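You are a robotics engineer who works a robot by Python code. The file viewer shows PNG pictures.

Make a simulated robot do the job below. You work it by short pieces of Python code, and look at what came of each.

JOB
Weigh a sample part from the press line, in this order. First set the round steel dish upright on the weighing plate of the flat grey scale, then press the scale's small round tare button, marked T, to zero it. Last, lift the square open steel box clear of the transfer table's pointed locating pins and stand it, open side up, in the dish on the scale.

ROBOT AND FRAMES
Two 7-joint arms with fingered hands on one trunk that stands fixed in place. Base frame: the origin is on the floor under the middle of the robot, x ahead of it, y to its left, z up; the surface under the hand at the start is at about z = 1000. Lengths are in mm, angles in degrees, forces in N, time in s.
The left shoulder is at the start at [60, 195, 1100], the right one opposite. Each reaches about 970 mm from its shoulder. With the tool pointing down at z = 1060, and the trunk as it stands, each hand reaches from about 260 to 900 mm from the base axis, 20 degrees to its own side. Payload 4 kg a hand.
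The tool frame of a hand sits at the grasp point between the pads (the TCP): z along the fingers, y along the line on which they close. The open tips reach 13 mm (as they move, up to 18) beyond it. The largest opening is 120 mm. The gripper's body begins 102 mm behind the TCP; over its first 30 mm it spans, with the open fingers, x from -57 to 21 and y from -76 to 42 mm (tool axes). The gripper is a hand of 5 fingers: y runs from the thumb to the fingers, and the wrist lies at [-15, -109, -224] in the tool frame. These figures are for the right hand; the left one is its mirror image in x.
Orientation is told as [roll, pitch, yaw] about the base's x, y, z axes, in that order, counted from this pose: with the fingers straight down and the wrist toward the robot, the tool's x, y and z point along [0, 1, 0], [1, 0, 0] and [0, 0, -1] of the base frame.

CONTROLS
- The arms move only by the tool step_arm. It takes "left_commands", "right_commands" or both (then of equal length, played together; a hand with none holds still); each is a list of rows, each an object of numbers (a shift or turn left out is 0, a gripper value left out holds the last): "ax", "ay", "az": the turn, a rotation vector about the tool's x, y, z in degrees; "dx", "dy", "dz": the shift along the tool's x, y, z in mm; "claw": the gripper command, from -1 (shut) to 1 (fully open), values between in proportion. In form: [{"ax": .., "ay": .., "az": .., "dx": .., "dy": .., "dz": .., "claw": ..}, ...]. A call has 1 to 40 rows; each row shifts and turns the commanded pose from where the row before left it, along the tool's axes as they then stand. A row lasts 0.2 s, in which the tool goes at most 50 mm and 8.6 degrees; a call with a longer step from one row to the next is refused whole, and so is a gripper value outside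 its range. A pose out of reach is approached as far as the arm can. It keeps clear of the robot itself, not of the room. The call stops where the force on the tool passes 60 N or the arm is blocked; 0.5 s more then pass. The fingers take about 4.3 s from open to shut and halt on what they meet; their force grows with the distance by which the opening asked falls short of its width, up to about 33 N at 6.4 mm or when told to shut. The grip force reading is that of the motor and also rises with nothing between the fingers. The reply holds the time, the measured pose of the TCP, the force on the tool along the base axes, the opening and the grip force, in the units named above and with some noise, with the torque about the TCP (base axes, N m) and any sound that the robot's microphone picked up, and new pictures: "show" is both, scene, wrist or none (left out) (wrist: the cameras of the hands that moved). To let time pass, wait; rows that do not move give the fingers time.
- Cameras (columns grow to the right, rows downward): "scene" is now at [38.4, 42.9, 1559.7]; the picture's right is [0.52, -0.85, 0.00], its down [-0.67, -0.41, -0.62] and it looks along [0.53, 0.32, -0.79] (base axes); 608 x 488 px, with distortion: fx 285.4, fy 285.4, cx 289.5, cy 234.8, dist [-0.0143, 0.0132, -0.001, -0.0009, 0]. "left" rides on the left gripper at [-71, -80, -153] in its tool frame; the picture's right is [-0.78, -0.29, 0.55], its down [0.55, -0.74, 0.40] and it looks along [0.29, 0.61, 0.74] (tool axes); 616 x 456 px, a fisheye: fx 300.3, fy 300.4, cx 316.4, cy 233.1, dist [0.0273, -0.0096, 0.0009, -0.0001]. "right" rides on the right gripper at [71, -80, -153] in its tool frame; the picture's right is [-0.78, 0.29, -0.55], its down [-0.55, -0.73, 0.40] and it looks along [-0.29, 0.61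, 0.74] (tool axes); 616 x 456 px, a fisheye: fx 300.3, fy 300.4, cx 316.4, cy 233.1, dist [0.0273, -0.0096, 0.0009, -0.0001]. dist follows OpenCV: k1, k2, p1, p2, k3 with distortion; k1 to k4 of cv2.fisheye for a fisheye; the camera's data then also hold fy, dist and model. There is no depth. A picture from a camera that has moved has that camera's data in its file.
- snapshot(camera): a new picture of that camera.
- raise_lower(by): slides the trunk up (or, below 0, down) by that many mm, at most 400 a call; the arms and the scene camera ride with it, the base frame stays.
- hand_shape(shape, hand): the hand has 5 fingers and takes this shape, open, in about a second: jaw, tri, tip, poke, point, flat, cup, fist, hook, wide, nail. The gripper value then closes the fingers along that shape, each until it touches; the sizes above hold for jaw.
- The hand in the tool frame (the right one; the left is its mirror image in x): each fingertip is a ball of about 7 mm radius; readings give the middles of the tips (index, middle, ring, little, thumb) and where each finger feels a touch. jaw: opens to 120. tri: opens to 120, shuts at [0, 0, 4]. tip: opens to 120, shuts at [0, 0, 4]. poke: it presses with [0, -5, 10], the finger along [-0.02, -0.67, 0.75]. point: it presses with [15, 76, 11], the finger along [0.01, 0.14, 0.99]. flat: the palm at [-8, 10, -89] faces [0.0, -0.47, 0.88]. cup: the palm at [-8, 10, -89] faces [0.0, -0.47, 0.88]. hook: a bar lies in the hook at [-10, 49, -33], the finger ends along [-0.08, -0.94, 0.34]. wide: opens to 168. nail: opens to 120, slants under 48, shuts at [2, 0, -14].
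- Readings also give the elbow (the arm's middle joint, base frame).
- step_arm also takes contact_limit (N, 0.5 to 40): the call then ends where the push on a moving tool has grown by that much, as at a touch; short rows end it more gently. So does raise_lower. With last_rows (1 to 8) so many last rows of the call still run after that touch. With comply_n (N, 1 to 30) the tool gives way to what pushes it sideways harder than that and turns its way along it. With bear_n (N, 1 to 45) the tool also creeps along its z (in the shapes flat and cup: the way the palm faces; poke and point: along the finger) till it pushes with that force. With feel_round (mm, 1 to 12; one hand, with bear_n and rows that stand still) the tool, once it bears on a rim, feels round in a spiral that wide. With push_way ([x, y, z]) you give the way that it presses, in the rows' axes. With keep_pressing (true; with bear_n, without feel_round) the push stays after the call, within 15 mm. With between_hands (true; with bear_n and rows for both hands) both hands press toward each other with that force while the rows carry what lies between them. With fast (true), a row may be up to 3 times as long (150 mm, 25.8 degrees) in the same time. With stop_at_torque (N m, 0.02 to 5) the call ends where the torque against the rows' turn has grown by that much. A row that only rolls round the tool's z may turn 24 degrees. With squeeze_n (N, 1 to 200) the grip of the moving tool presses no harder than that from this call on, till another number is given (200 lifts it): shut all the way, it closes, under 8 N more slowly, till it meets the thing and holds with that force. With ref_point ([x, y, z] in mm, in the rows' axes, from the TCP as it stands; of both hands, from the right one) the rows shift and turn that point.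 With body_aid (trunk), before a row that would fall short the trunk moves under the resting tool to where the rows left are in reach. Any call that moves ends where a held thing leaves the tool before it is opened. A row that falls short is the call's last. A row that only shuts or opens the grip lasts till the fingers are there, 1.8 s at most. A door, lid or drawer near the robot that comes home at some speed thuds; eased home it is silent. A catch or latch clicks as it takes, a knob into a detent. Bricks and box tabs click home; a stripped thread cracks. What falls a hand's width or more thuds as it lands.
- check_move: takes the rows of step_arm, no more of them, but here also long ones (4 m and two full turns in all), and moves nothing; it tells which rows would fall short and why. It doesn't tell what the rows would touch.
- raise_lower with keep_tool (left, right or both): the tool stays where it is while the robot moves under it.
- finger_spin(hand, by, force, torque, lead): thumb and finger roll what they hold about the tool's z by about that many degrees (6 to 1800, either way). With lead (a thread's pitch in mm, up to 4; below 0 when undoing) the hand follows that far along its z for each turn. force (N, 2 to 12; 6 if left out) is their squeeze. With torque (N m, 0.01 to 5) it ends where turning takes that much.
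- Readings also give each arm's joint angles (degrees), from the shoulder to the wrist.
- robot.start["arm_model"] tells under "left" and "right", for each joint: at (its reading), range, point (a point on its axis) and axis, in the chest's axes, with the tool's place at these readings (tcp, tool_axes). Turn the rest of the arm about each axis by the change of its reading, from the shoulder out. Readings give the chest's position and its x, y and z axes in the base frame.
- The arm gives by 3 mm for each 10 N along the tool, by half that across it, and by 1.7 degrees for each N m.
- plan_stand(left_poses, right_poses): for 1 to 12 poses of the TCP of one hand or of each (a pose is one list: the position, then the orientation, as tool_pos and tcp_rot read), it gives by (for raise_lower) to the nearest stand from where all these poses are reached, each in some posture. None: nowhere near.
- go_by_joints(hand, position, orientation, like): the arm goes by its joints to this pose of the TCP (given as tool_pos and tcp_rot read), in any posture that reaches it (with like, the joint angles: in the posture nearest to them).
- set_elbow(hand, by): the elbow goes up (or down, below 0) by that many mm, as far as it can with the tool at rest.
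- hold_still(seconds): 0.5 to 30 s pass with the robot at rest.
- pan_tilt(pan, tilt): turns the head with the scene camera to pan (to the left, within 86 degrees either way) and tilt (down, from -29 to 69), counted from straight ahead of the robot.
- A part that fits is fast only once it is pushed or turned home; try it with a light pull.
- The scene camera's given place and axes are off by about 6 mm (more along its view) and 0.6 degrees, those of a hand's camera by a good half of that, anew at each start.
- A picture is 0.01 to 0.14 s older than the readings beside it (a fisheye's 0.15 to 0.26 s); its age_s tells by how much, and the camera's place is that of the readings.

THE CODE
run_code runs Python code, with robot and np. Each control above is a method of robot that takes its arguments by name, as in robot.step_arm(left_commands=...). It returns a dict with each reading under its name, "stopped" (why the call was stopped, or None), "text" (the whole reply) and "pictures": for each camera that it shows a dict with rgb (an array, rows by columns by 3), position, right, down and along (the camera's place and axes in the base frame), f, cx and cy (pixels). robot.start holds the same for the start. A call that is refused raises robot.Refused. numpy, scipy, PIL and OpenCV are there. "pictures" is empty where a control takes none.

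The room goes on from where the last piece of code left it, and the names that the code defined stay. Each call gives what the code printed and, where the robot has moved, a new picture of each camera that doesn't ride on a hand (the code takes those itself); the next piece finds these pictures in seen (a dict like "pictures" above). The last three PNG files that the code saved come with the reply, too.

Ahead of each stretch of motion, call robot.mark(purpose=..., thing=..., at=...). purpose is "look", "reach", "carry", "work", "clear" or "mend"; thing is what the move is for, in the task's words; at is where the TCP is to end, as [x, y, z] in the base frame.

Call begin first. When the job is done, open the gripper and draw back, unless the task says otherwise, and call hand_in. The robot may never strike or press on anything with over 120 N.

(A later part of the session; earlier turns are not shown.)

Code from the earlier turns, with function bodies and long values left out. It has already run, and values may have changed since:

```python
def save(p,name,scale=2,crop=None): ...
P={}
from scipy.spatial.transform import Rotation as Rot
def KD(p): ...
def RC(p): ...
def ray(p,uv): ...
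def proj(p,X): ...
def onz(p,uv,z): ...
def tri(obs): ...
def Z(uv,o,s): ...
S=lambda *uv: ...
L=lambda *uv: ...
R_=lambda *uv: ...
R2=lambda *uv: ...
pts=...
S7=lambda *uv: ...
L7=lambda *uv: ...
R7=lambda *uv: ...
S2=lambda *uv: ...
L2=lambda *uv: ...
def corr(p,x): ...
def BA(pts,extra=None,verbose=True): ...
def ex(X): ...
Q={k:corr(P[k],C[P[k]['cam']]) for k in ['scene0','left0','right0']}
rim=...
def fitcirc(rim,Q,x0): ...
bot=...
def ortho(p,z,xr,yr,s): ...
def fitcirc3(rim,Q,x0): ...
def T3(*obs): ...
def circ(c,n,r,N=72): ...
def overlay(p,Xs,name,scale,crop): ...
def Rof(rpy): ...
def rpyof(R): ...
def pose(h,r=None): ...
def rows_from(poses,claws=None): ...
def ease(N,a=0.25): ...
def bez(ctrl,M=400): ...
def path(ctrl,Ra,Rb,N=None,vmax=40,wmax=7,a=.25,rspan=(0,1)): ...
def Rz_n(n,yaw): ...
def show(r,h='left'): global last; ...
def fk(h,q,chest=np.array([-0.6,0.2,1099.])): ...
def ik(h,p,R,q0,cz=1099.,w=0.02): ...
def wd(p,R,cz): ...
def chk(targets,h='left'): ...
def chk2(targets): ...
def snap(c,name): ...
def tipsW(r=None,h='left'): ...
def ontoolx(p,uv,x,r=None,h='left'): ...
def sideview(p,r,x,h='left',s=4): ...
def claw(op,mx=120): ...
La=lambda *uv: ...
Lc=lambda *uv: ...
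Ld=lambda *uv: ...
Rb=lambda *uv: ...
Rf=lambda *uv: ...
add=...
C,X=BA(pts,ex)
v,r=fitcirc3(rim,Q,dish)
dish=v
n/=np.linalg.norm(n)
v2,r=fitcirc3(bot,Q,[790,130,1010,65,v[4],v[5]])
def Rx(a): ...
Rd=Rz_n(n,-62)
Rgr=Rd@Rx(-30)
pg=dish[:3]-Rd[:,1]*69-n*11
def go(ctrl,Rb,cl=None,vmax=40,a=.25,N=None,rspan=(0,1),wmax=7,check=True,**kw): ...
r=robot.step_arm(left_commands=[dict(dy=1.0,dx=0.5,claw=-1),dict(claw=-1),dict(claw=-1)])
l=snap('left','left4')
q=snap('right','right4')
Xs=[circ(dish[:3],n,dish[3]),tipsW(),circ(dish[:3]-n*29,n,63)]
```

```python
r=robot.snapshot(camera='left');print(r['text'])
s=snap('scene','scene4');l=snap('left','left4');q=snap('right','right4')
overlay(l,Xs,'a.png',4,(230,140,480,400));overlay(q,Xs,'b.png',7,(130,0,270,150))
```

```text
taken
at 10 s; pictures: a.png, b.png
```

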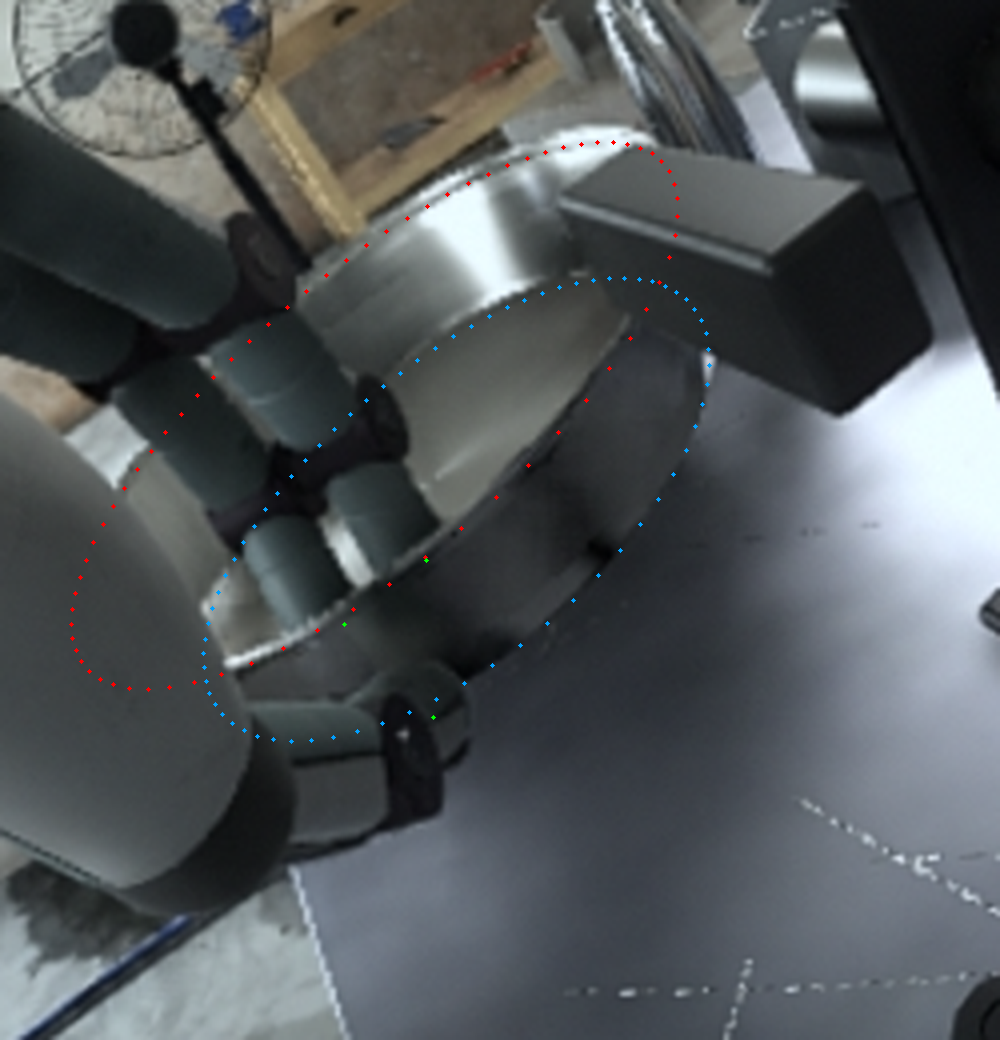

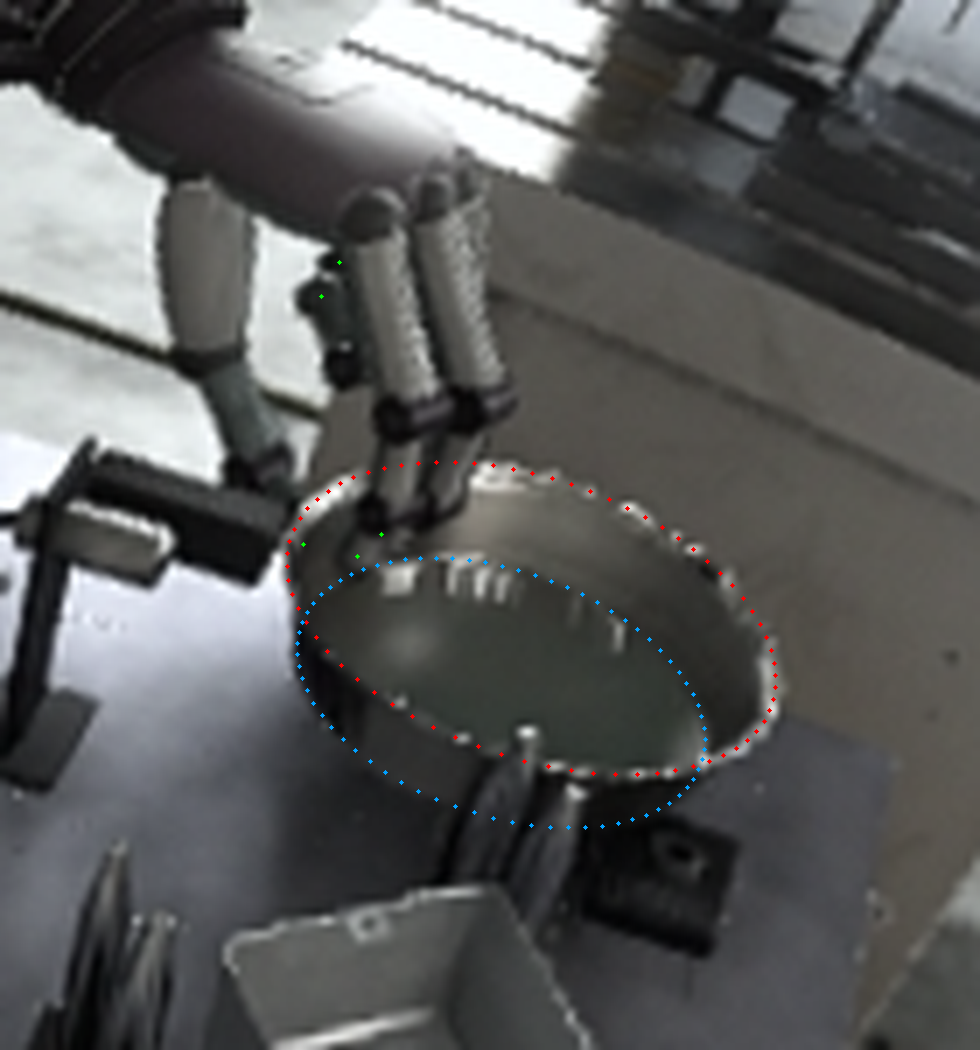

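```python
r=robot.hold_still(seconds=0.5);show(r);st4=r
```

```text
stopped None
t 10.2
left_tool_pos [756.4, 184.4, 1031.5]
left_tcp_rot [-6.2, -31.5, -58.6]
left_contact_force [-0.1, 0.5, 0.7]
left_mean force [0.14, -0.34, 0.21]
left_ft_torque [0.03, -0.02, -0.03]
left_opening 0.2
left_grip_force 23.4
left_shape tri
left_fingertips [[-8.0, 6.5, 4.1], [8.9, 4.9, 3.4], [22.9, -10.2, -67.0], [36.7, -10.7, -74.4], [-0.1, -8.1, 4.1]]
left_touch [[-9.3, 1.1, 4.3], [9.0, 0.3, 3.7], None, None, [-0.4, -3.0, 5.7]]
left_joint angles [7.5, 49.7, -6.7, 50.4, 57.3, 69.0, -91.4]
left_elbow [350.2, 302.8, 1273.6]
chest position [2.3, 0.2, 1098.9]
at 10 s; pictures: scene
```

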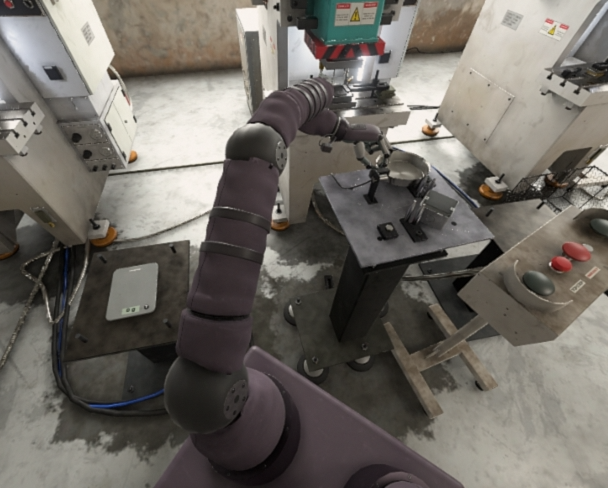

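```python
s=snap('scene','scene4');l=snap('left','left4');q=snap('right','right4')
Xs=[circ(dish[:3],n,dish[3]),tipsW()]
overlay(l,Xs,'a.png',4,(230,120,480,380));overlay(q,Xs,'b.png',7,(130,0,270,150));overlay(s,Xs,'c.png',10,(350,120,450,205))
```

```text
at 10 s; pictures: a.png, b.png, c.png
```

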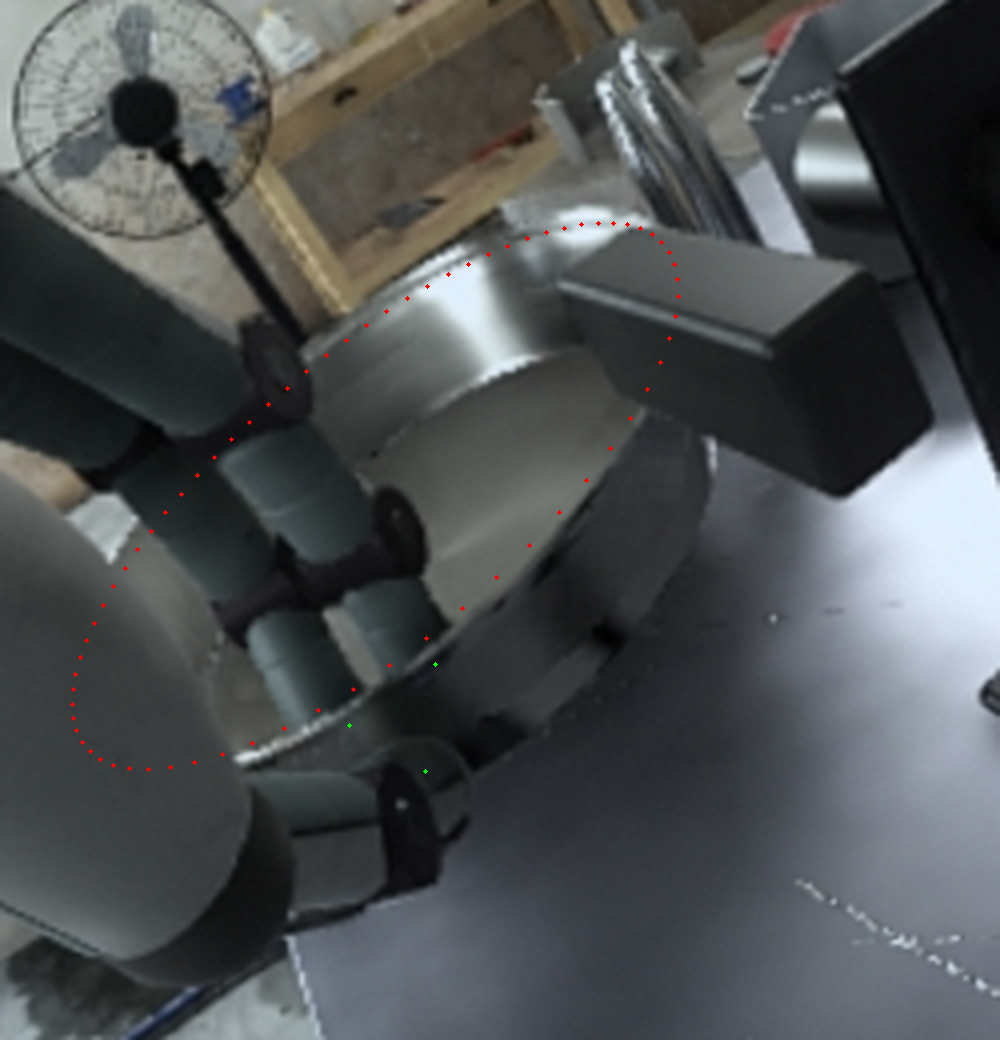

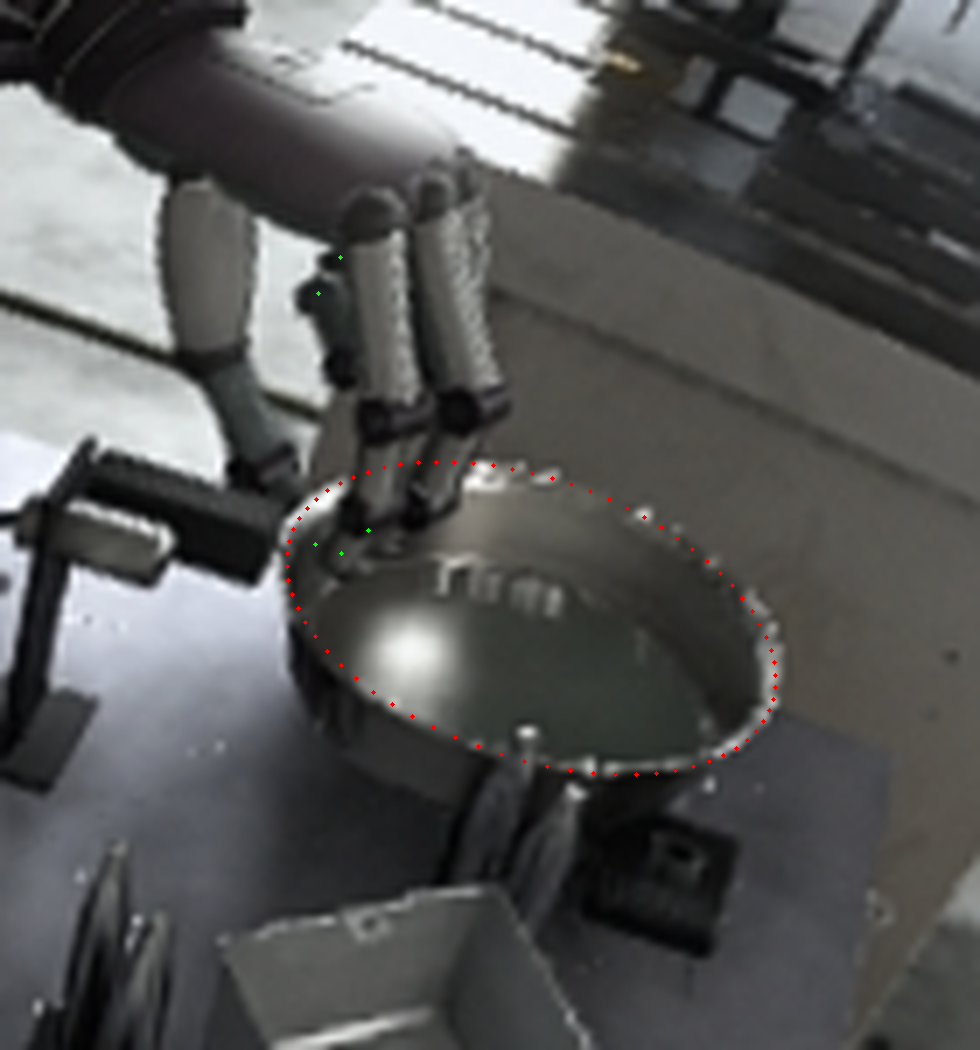

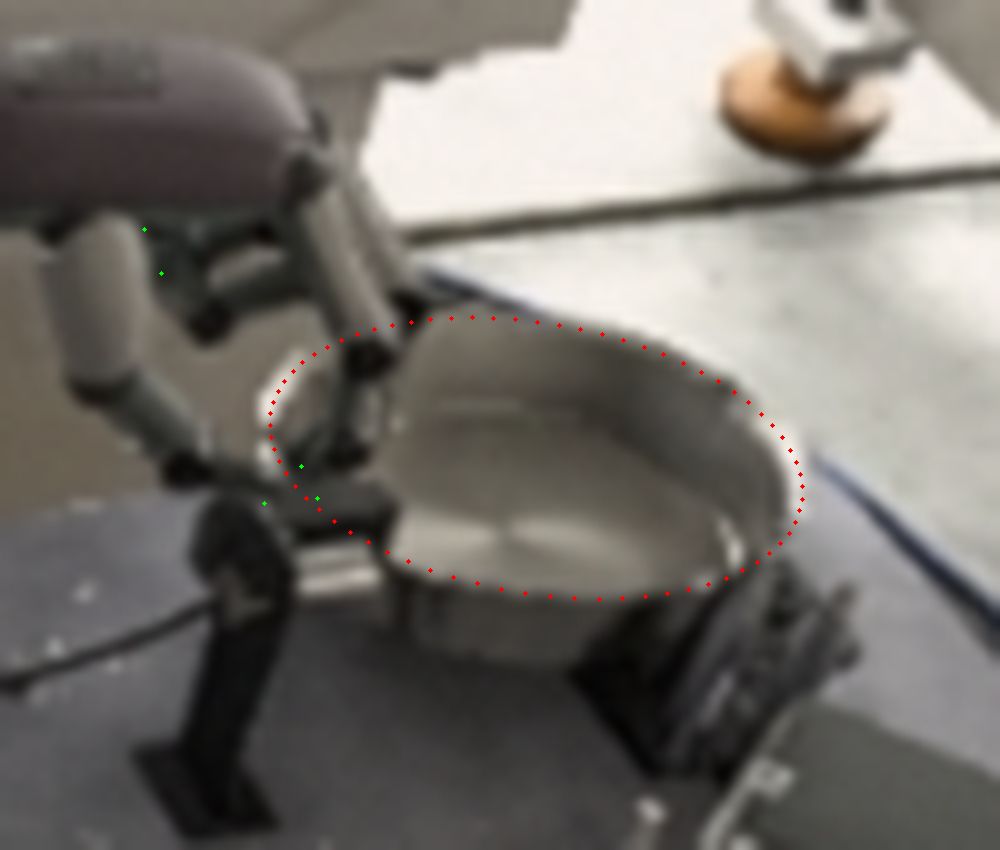

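```python
robot.mark(purpose="carry",thing="round steel dish",at=[150,805,578])
p,R=pose('left')
r=go([p+[10,3,25],p+[12,6,70],p+[10,12,125]],R,vmax=18,a=.4);st5=r
s=snap('scene','scene5');l=snap('left','left5');q=snap('right','right5')
# dish in the tool frame, as gripped
p4,R4=pose('left',st4);dc=R4.T@(dish[:3]-p4);dn=R4.T@n;print(dc,dn*100)
def dishW(r=None):
    p,R=pose('left',r);c=p+R@dc;m=R@dn;return [circ(c,m,74),tipsW(r),circ(c-m*29,m,63)]
Xs=dishW()
overlay(l,Xs,'a.png',4,(230,120,480,380));overlay(q,Xs,'b.png',7,(130,0,290,150));overlay(s,Xs,'c.png',9,(350,85,470,205))
```

```text
rows 12
stopped None
t 13.1
left_tool_pos [766.5, 196.9, 1157.1]
left_tcp_rot [-6.1, -31.4, -58.8]
left_contact_force [-0.5, 0.2, -3.9]
left_ft_torque [0.19, 0.08, -0.01]
left_opening 0.2
left_grip_force 32.4
left_shape tri
left_fingertips [[-9.7, 6.7, 5.0], [8.2, 6.0, 5.9], [23.5, -6.1, -77.5], [38.2, -7.1, -84.6], [0.3, -5.4, 3.4]]
left_touch [[-10.2, 4.8, 2.5], [8.6, 3.0, 3.8], None, None, [0.7, -1.8, 5.9]]
left_joint angles [5.1, 48.5, -6.1, 32.9, 51.5, 77.9, -73.9]
left_elbow [344.7, 294.8, 1278.7]
left joints allow a turn about the tool's z of [10.0, -150.0]
chest position [2.6, 0.3, 1098.8]
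[ 0.7 64.4 23.6] [ -0.3  50.  -86.6]
at 13 s; pictures: scene, a.png, b.png, c.png
```

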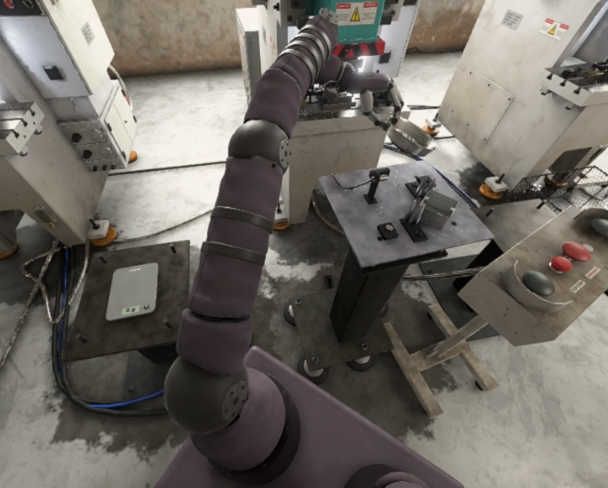

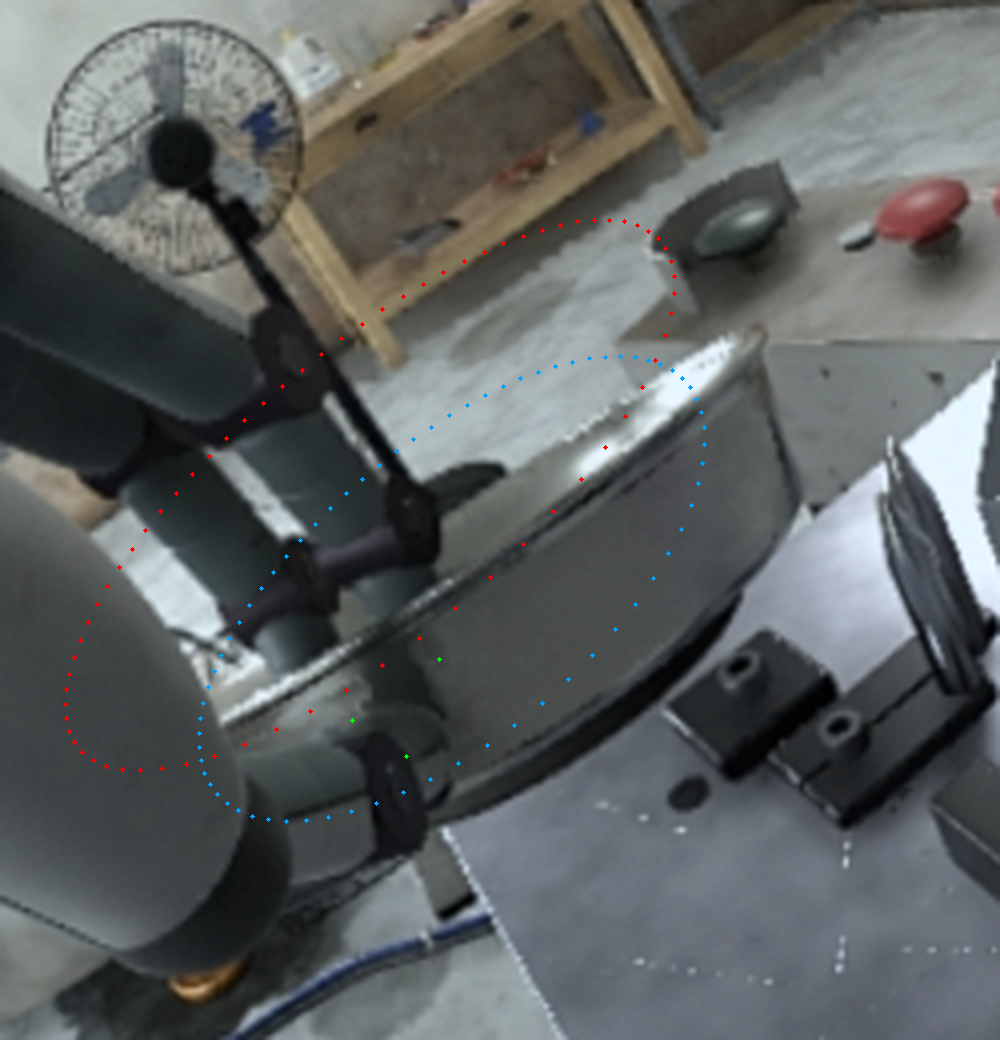

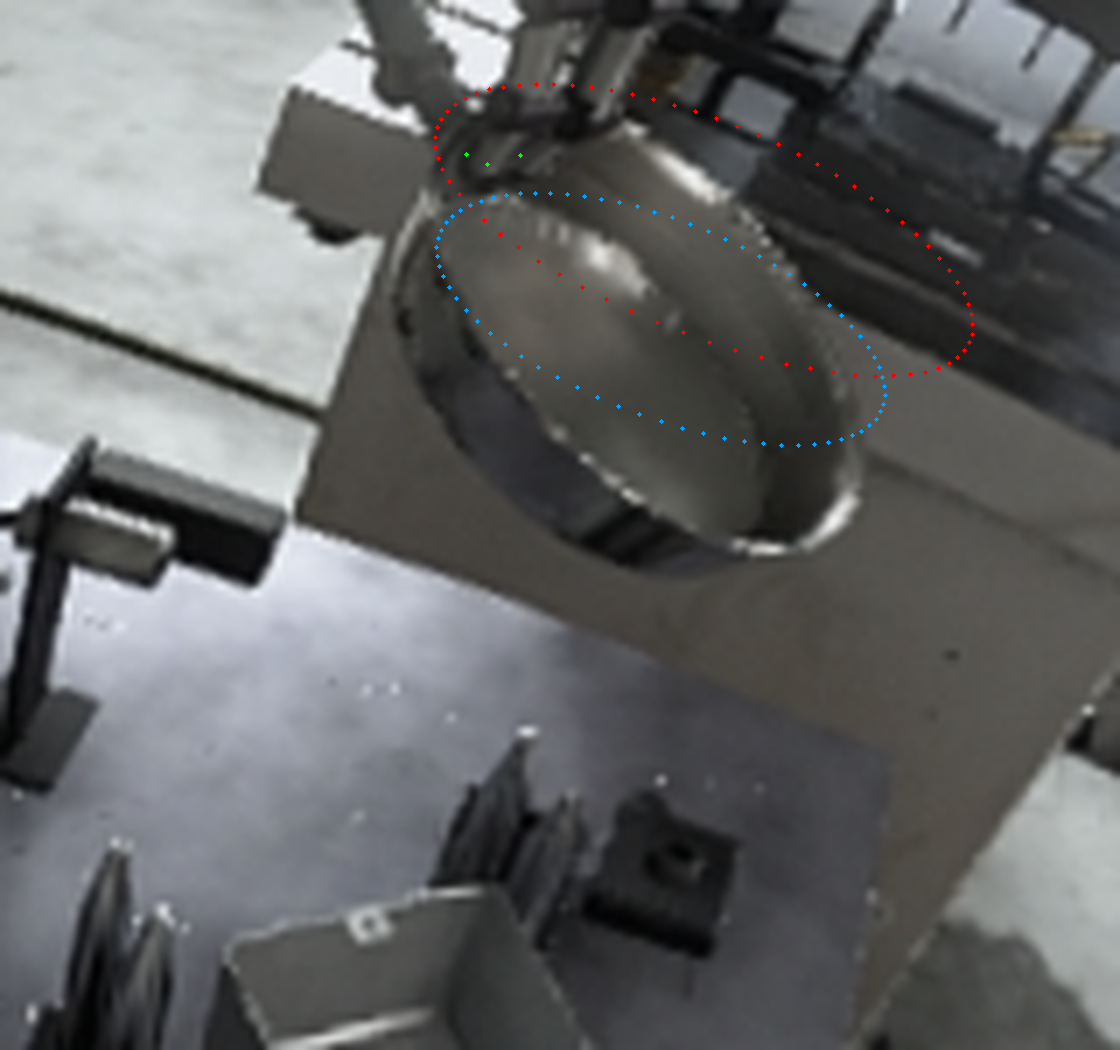

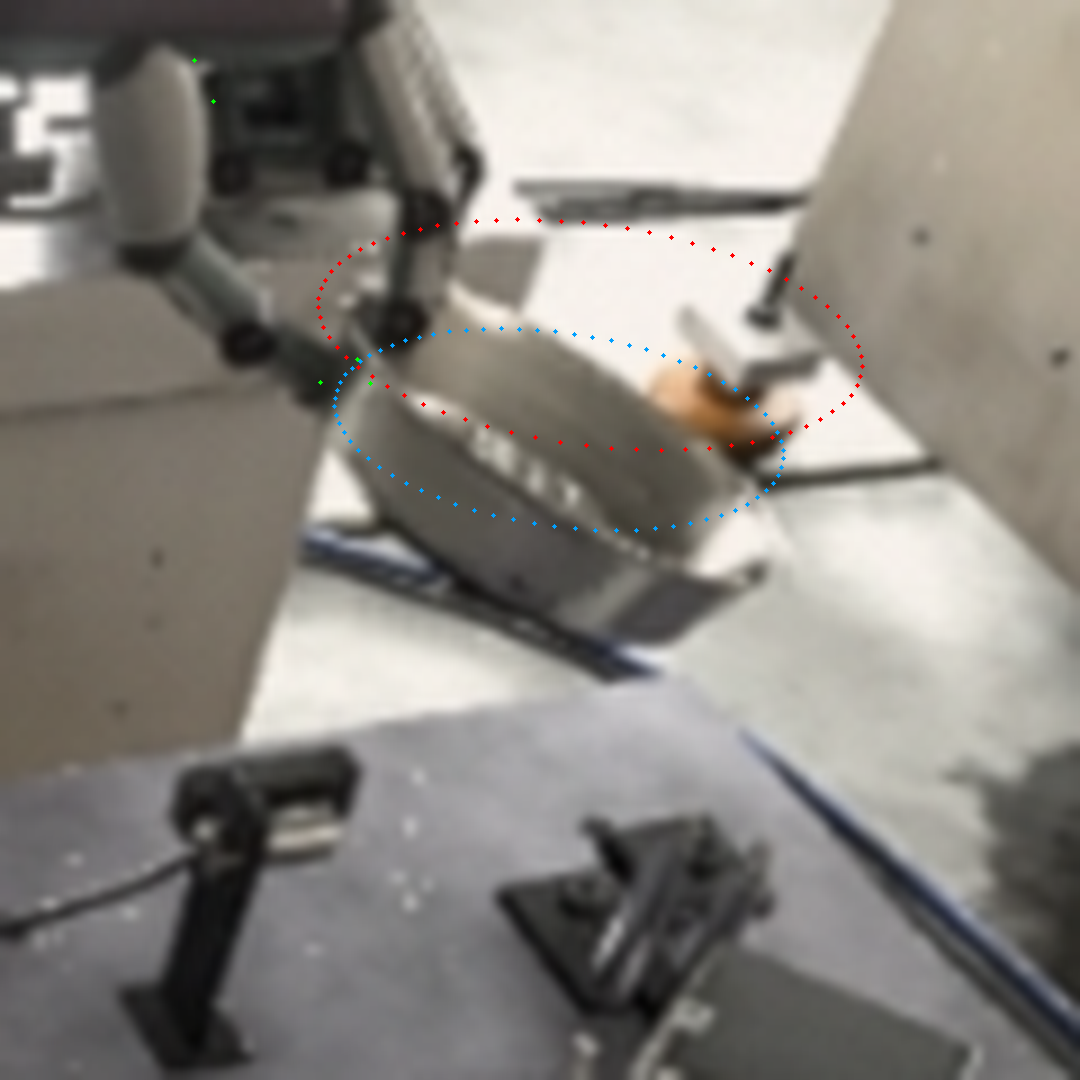

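```python
rim5={'left5':[Z(u,(230,120),4) for u in [(225,722),(300,680),(380,628),(450,582),(540,520),(620,460),(700,395),(755,345),(745,333),(700,355),(640,392),(570,437)]],
'right5':[Z(u,(130,0),7) for u in [(432,205),(445,280),(510,375),(590,460),(680,525),(760,548),(820,535),(855,490),(850,410),(810,310),(760,235),(700,180),(635,132)]],
'scene5':[Z(u,(350,85),9) for u in [(345,310),(420,410),(500,472),(580,528),(660,567),(720,580),(765,565),(775,530),(740,475),(640,388),(530,318),(460,292)]]}
v5,r=fitcirc3(rim5,Q,[800,140,1140,74,.3,-.3]);print(np.round(v5,3).tolist(),r)
n5=np.array([v5[4],v5[5],1]);n5/=np.linalg.norm(n5)
p5,R5=pose('left',st5);dc=R5.T@(v5[:3]-p5);dn=R5.T@n5;print(dc,dn*100,np.degrees(np.arctan2(dn[1],-dn[2])),'TCP under rim',dc@dn)
print('lowest',circ(v5[:3]-30*n5,n5,63)[:,2].min())
l=snap('left','left5b');q=snap('right','right5b')
Xs=dishW()
overlay(l,Xs,'a.png',4,(230,120,480,380));overlay(q,Xs,'b.png',7,(130,0,290,150))
```

```text
[793.36, 132.743, 1144.222, 73.858, 0.26, -0.301] [ 1.1  2.3 -0.2 -0.1  0.5 -0.4 -1.1  0.7  1.3  2.8 -0.4 -3.1  1.   3.4  0.5  0.9  2.5  1.5 -0.1 -0.8 -3.8 -4.  -2.1 -3.8 -1.8  0.8 -2.2 -4.5 -0.5  0.4 -2.1
 -4.6 -0.2  3.2  4.3  6.7  1.9]
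[-5.2 52.  47.7] [ -0.3  79.5 -60.6] 52.69413478419113 TCP under rim 12.496038771727585
lowest 1093.0549863094175
at 13 s; pictures: a.png, b.png
```

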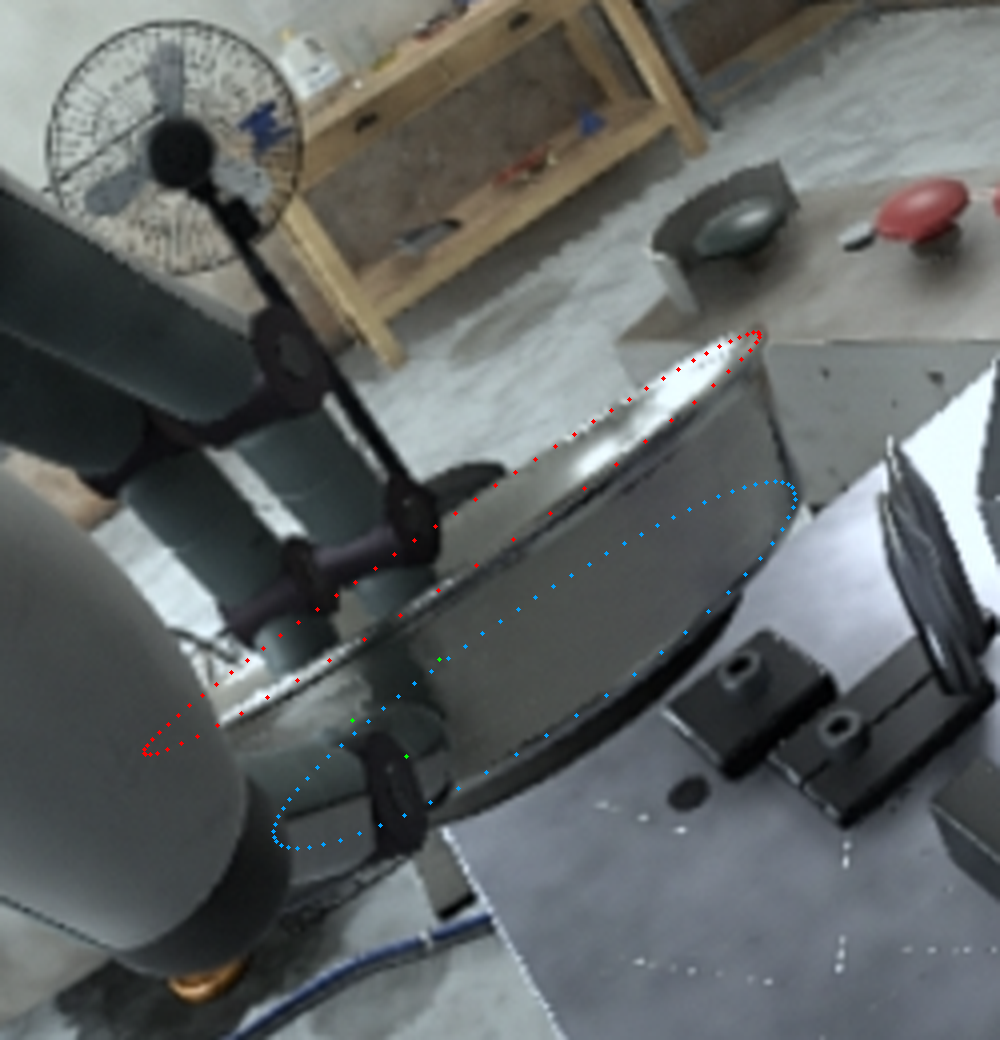

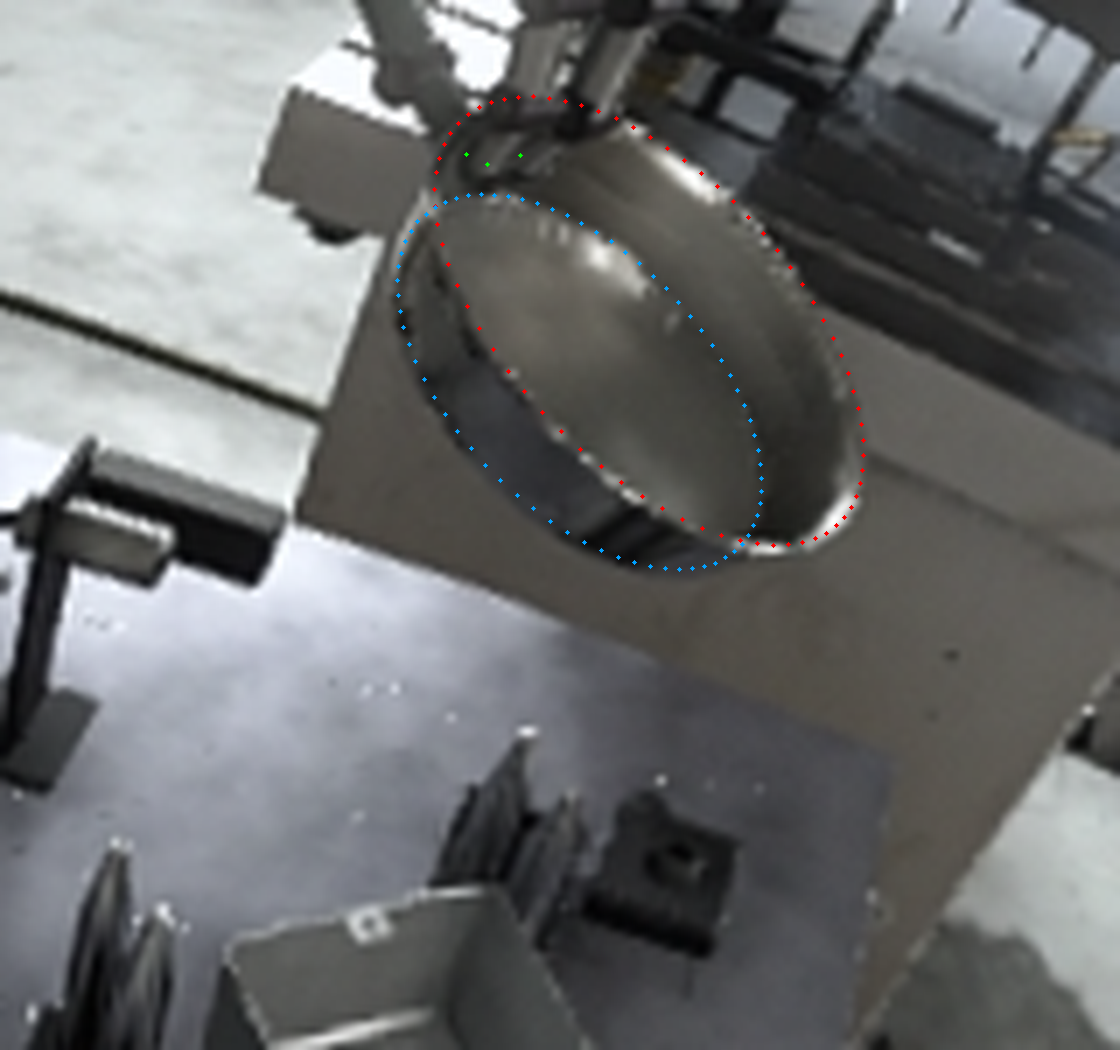

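```python
p,R=pose('left')
Rpl=Rof([0,-34,40])
ctrl=[[765,300,1190],[560,640,1130],[160,805,880],[139,813,700]]
PL=path([p]+ctrl,R,Rpl,vmax=42,a=.25)
obst=np.array([[665,170,1092],[678,175,1092],[655,152,1092],[712,152,1080],[675,190,1080],[734,55,1076]])
mins=[]
for pp,RR in PL:
    c=pp+RR@dc;m=RR@dn;D=np.r_[circ(c,m,75),circ(c-30*m,m,64),circ(c-30*m,m,40)]
    mins.append(np.linalg.norm(D[:,None]-obst[None],axis=2).min())
print(len(PL),np.array(mins[:14]),[round(wd(a,b,1099)) for a,b in PL])
if min(mins)>20:
    r=go(ctrl,Rpl,vmax=42,a=.25)
    if r:
        st6=r
        s=snap('scene','scene6');l=snap('left','left6')
        Xs=dishW()+[[X[k] for k in ['T','logo','sc_farright','sc_nearright','peg_top','stand_nr']]]
        overlay(l,Xs,'a.png',2,(0,0,616,456));overlay(s,Xs,'b.png',5,(0,190,230,400))
```

```text
37 [ 48.9  55.   55.   54.9  54.9  56.7  63.   76.4  88.8 107.1 132.4 158.7 189.1 221.3] [689, 689, 689, 689, 687, 685, 681, 675, 668, 660, 651, 642, 635, 627, 618, 608, 598, 587, 577, 567, 557, 548, 540, 533, 530, 529, 530, 533, 538, 544, 549, 555, 559, 563, 566, 568, 570]
rows 36
stopped None
t 21.4
left_tool_pos [137.6, 813.8, 697.1]
left_tcp_rot [0.0, -33.8, 40.0]
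left_contact_force [0.1, 0.2, -3.0]
left_ft_torque [-0.13, 0.12, 0.0]
left_opening 0.2
left_grip_force 33.1
left_shape tri
left_fingertips [[-8.1, 7.5, 4.7], [8.7, 3.4, 4.1], [23.5, -6.1, -77.5], [38.2, -7.1, -84.6], [-1.1, -6.1, 2.4]]
left_touch [[-9.1, 4.1, 2.3], [9.1, 0.0, 2.8], None, None, [-0.2, -3.1, 4.7]]
left_joint angles [86.9, 58.6, -24.3, 75.7, 122.1, 74.4, -144.0]
left_elbow [61.9, 544.9, 1134.5]
left joints allow a turn about the tool's z of [70.0, -70.0]
chest position [0.7, 1.7, 1099.3]
at 21 s; pictures: scene, a.png, b.png
```

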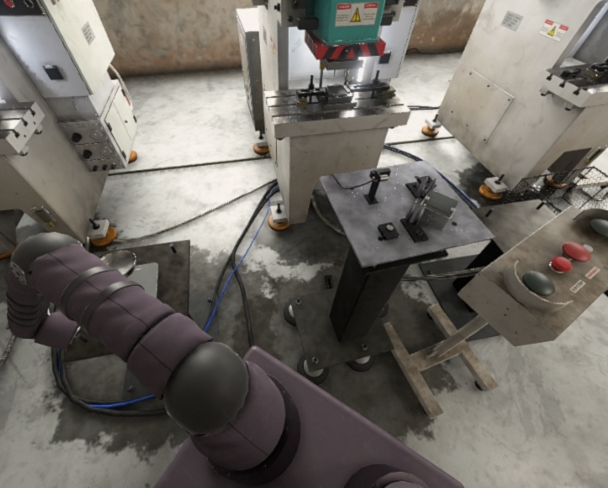

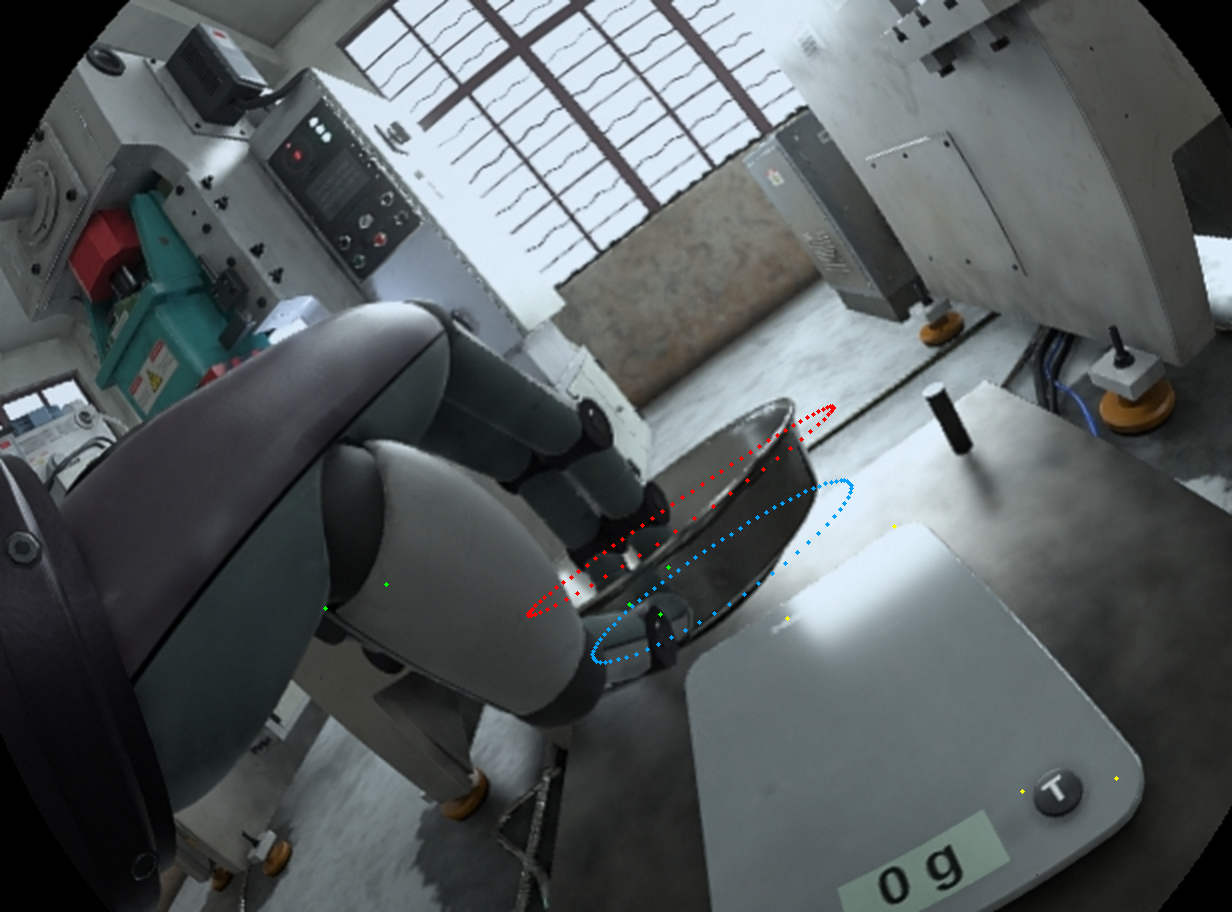

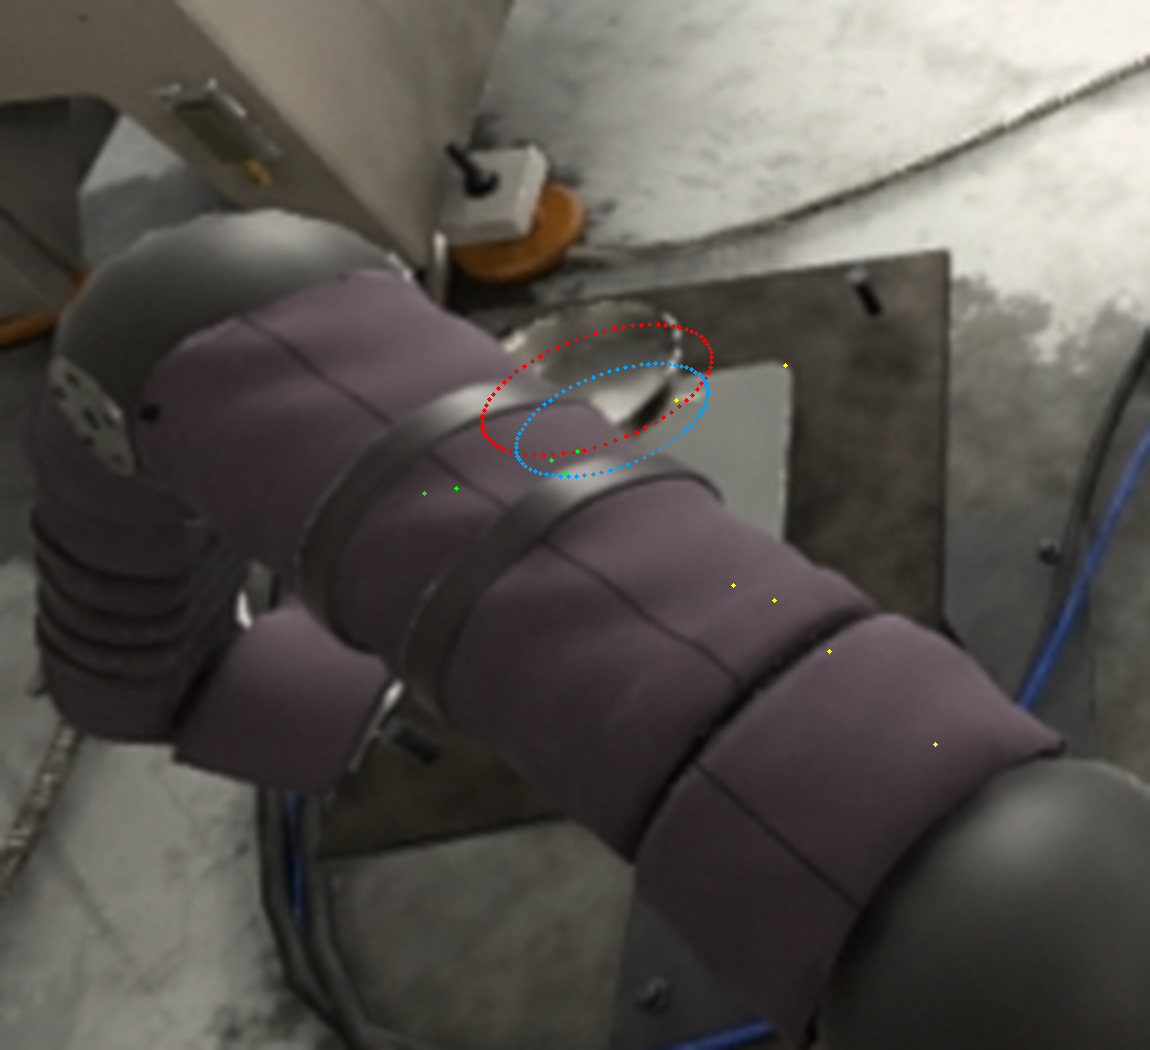

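```python
save(P['left6'],'a.png',5,(330,180,600,456))
save(P['left6'],'b.png',7,(270,185,430,350))
save(P['scene6'],'c.png',10,(90,230,200,305))
```

```text
at 21 s; pictures: a.png, b.png, c.png
```

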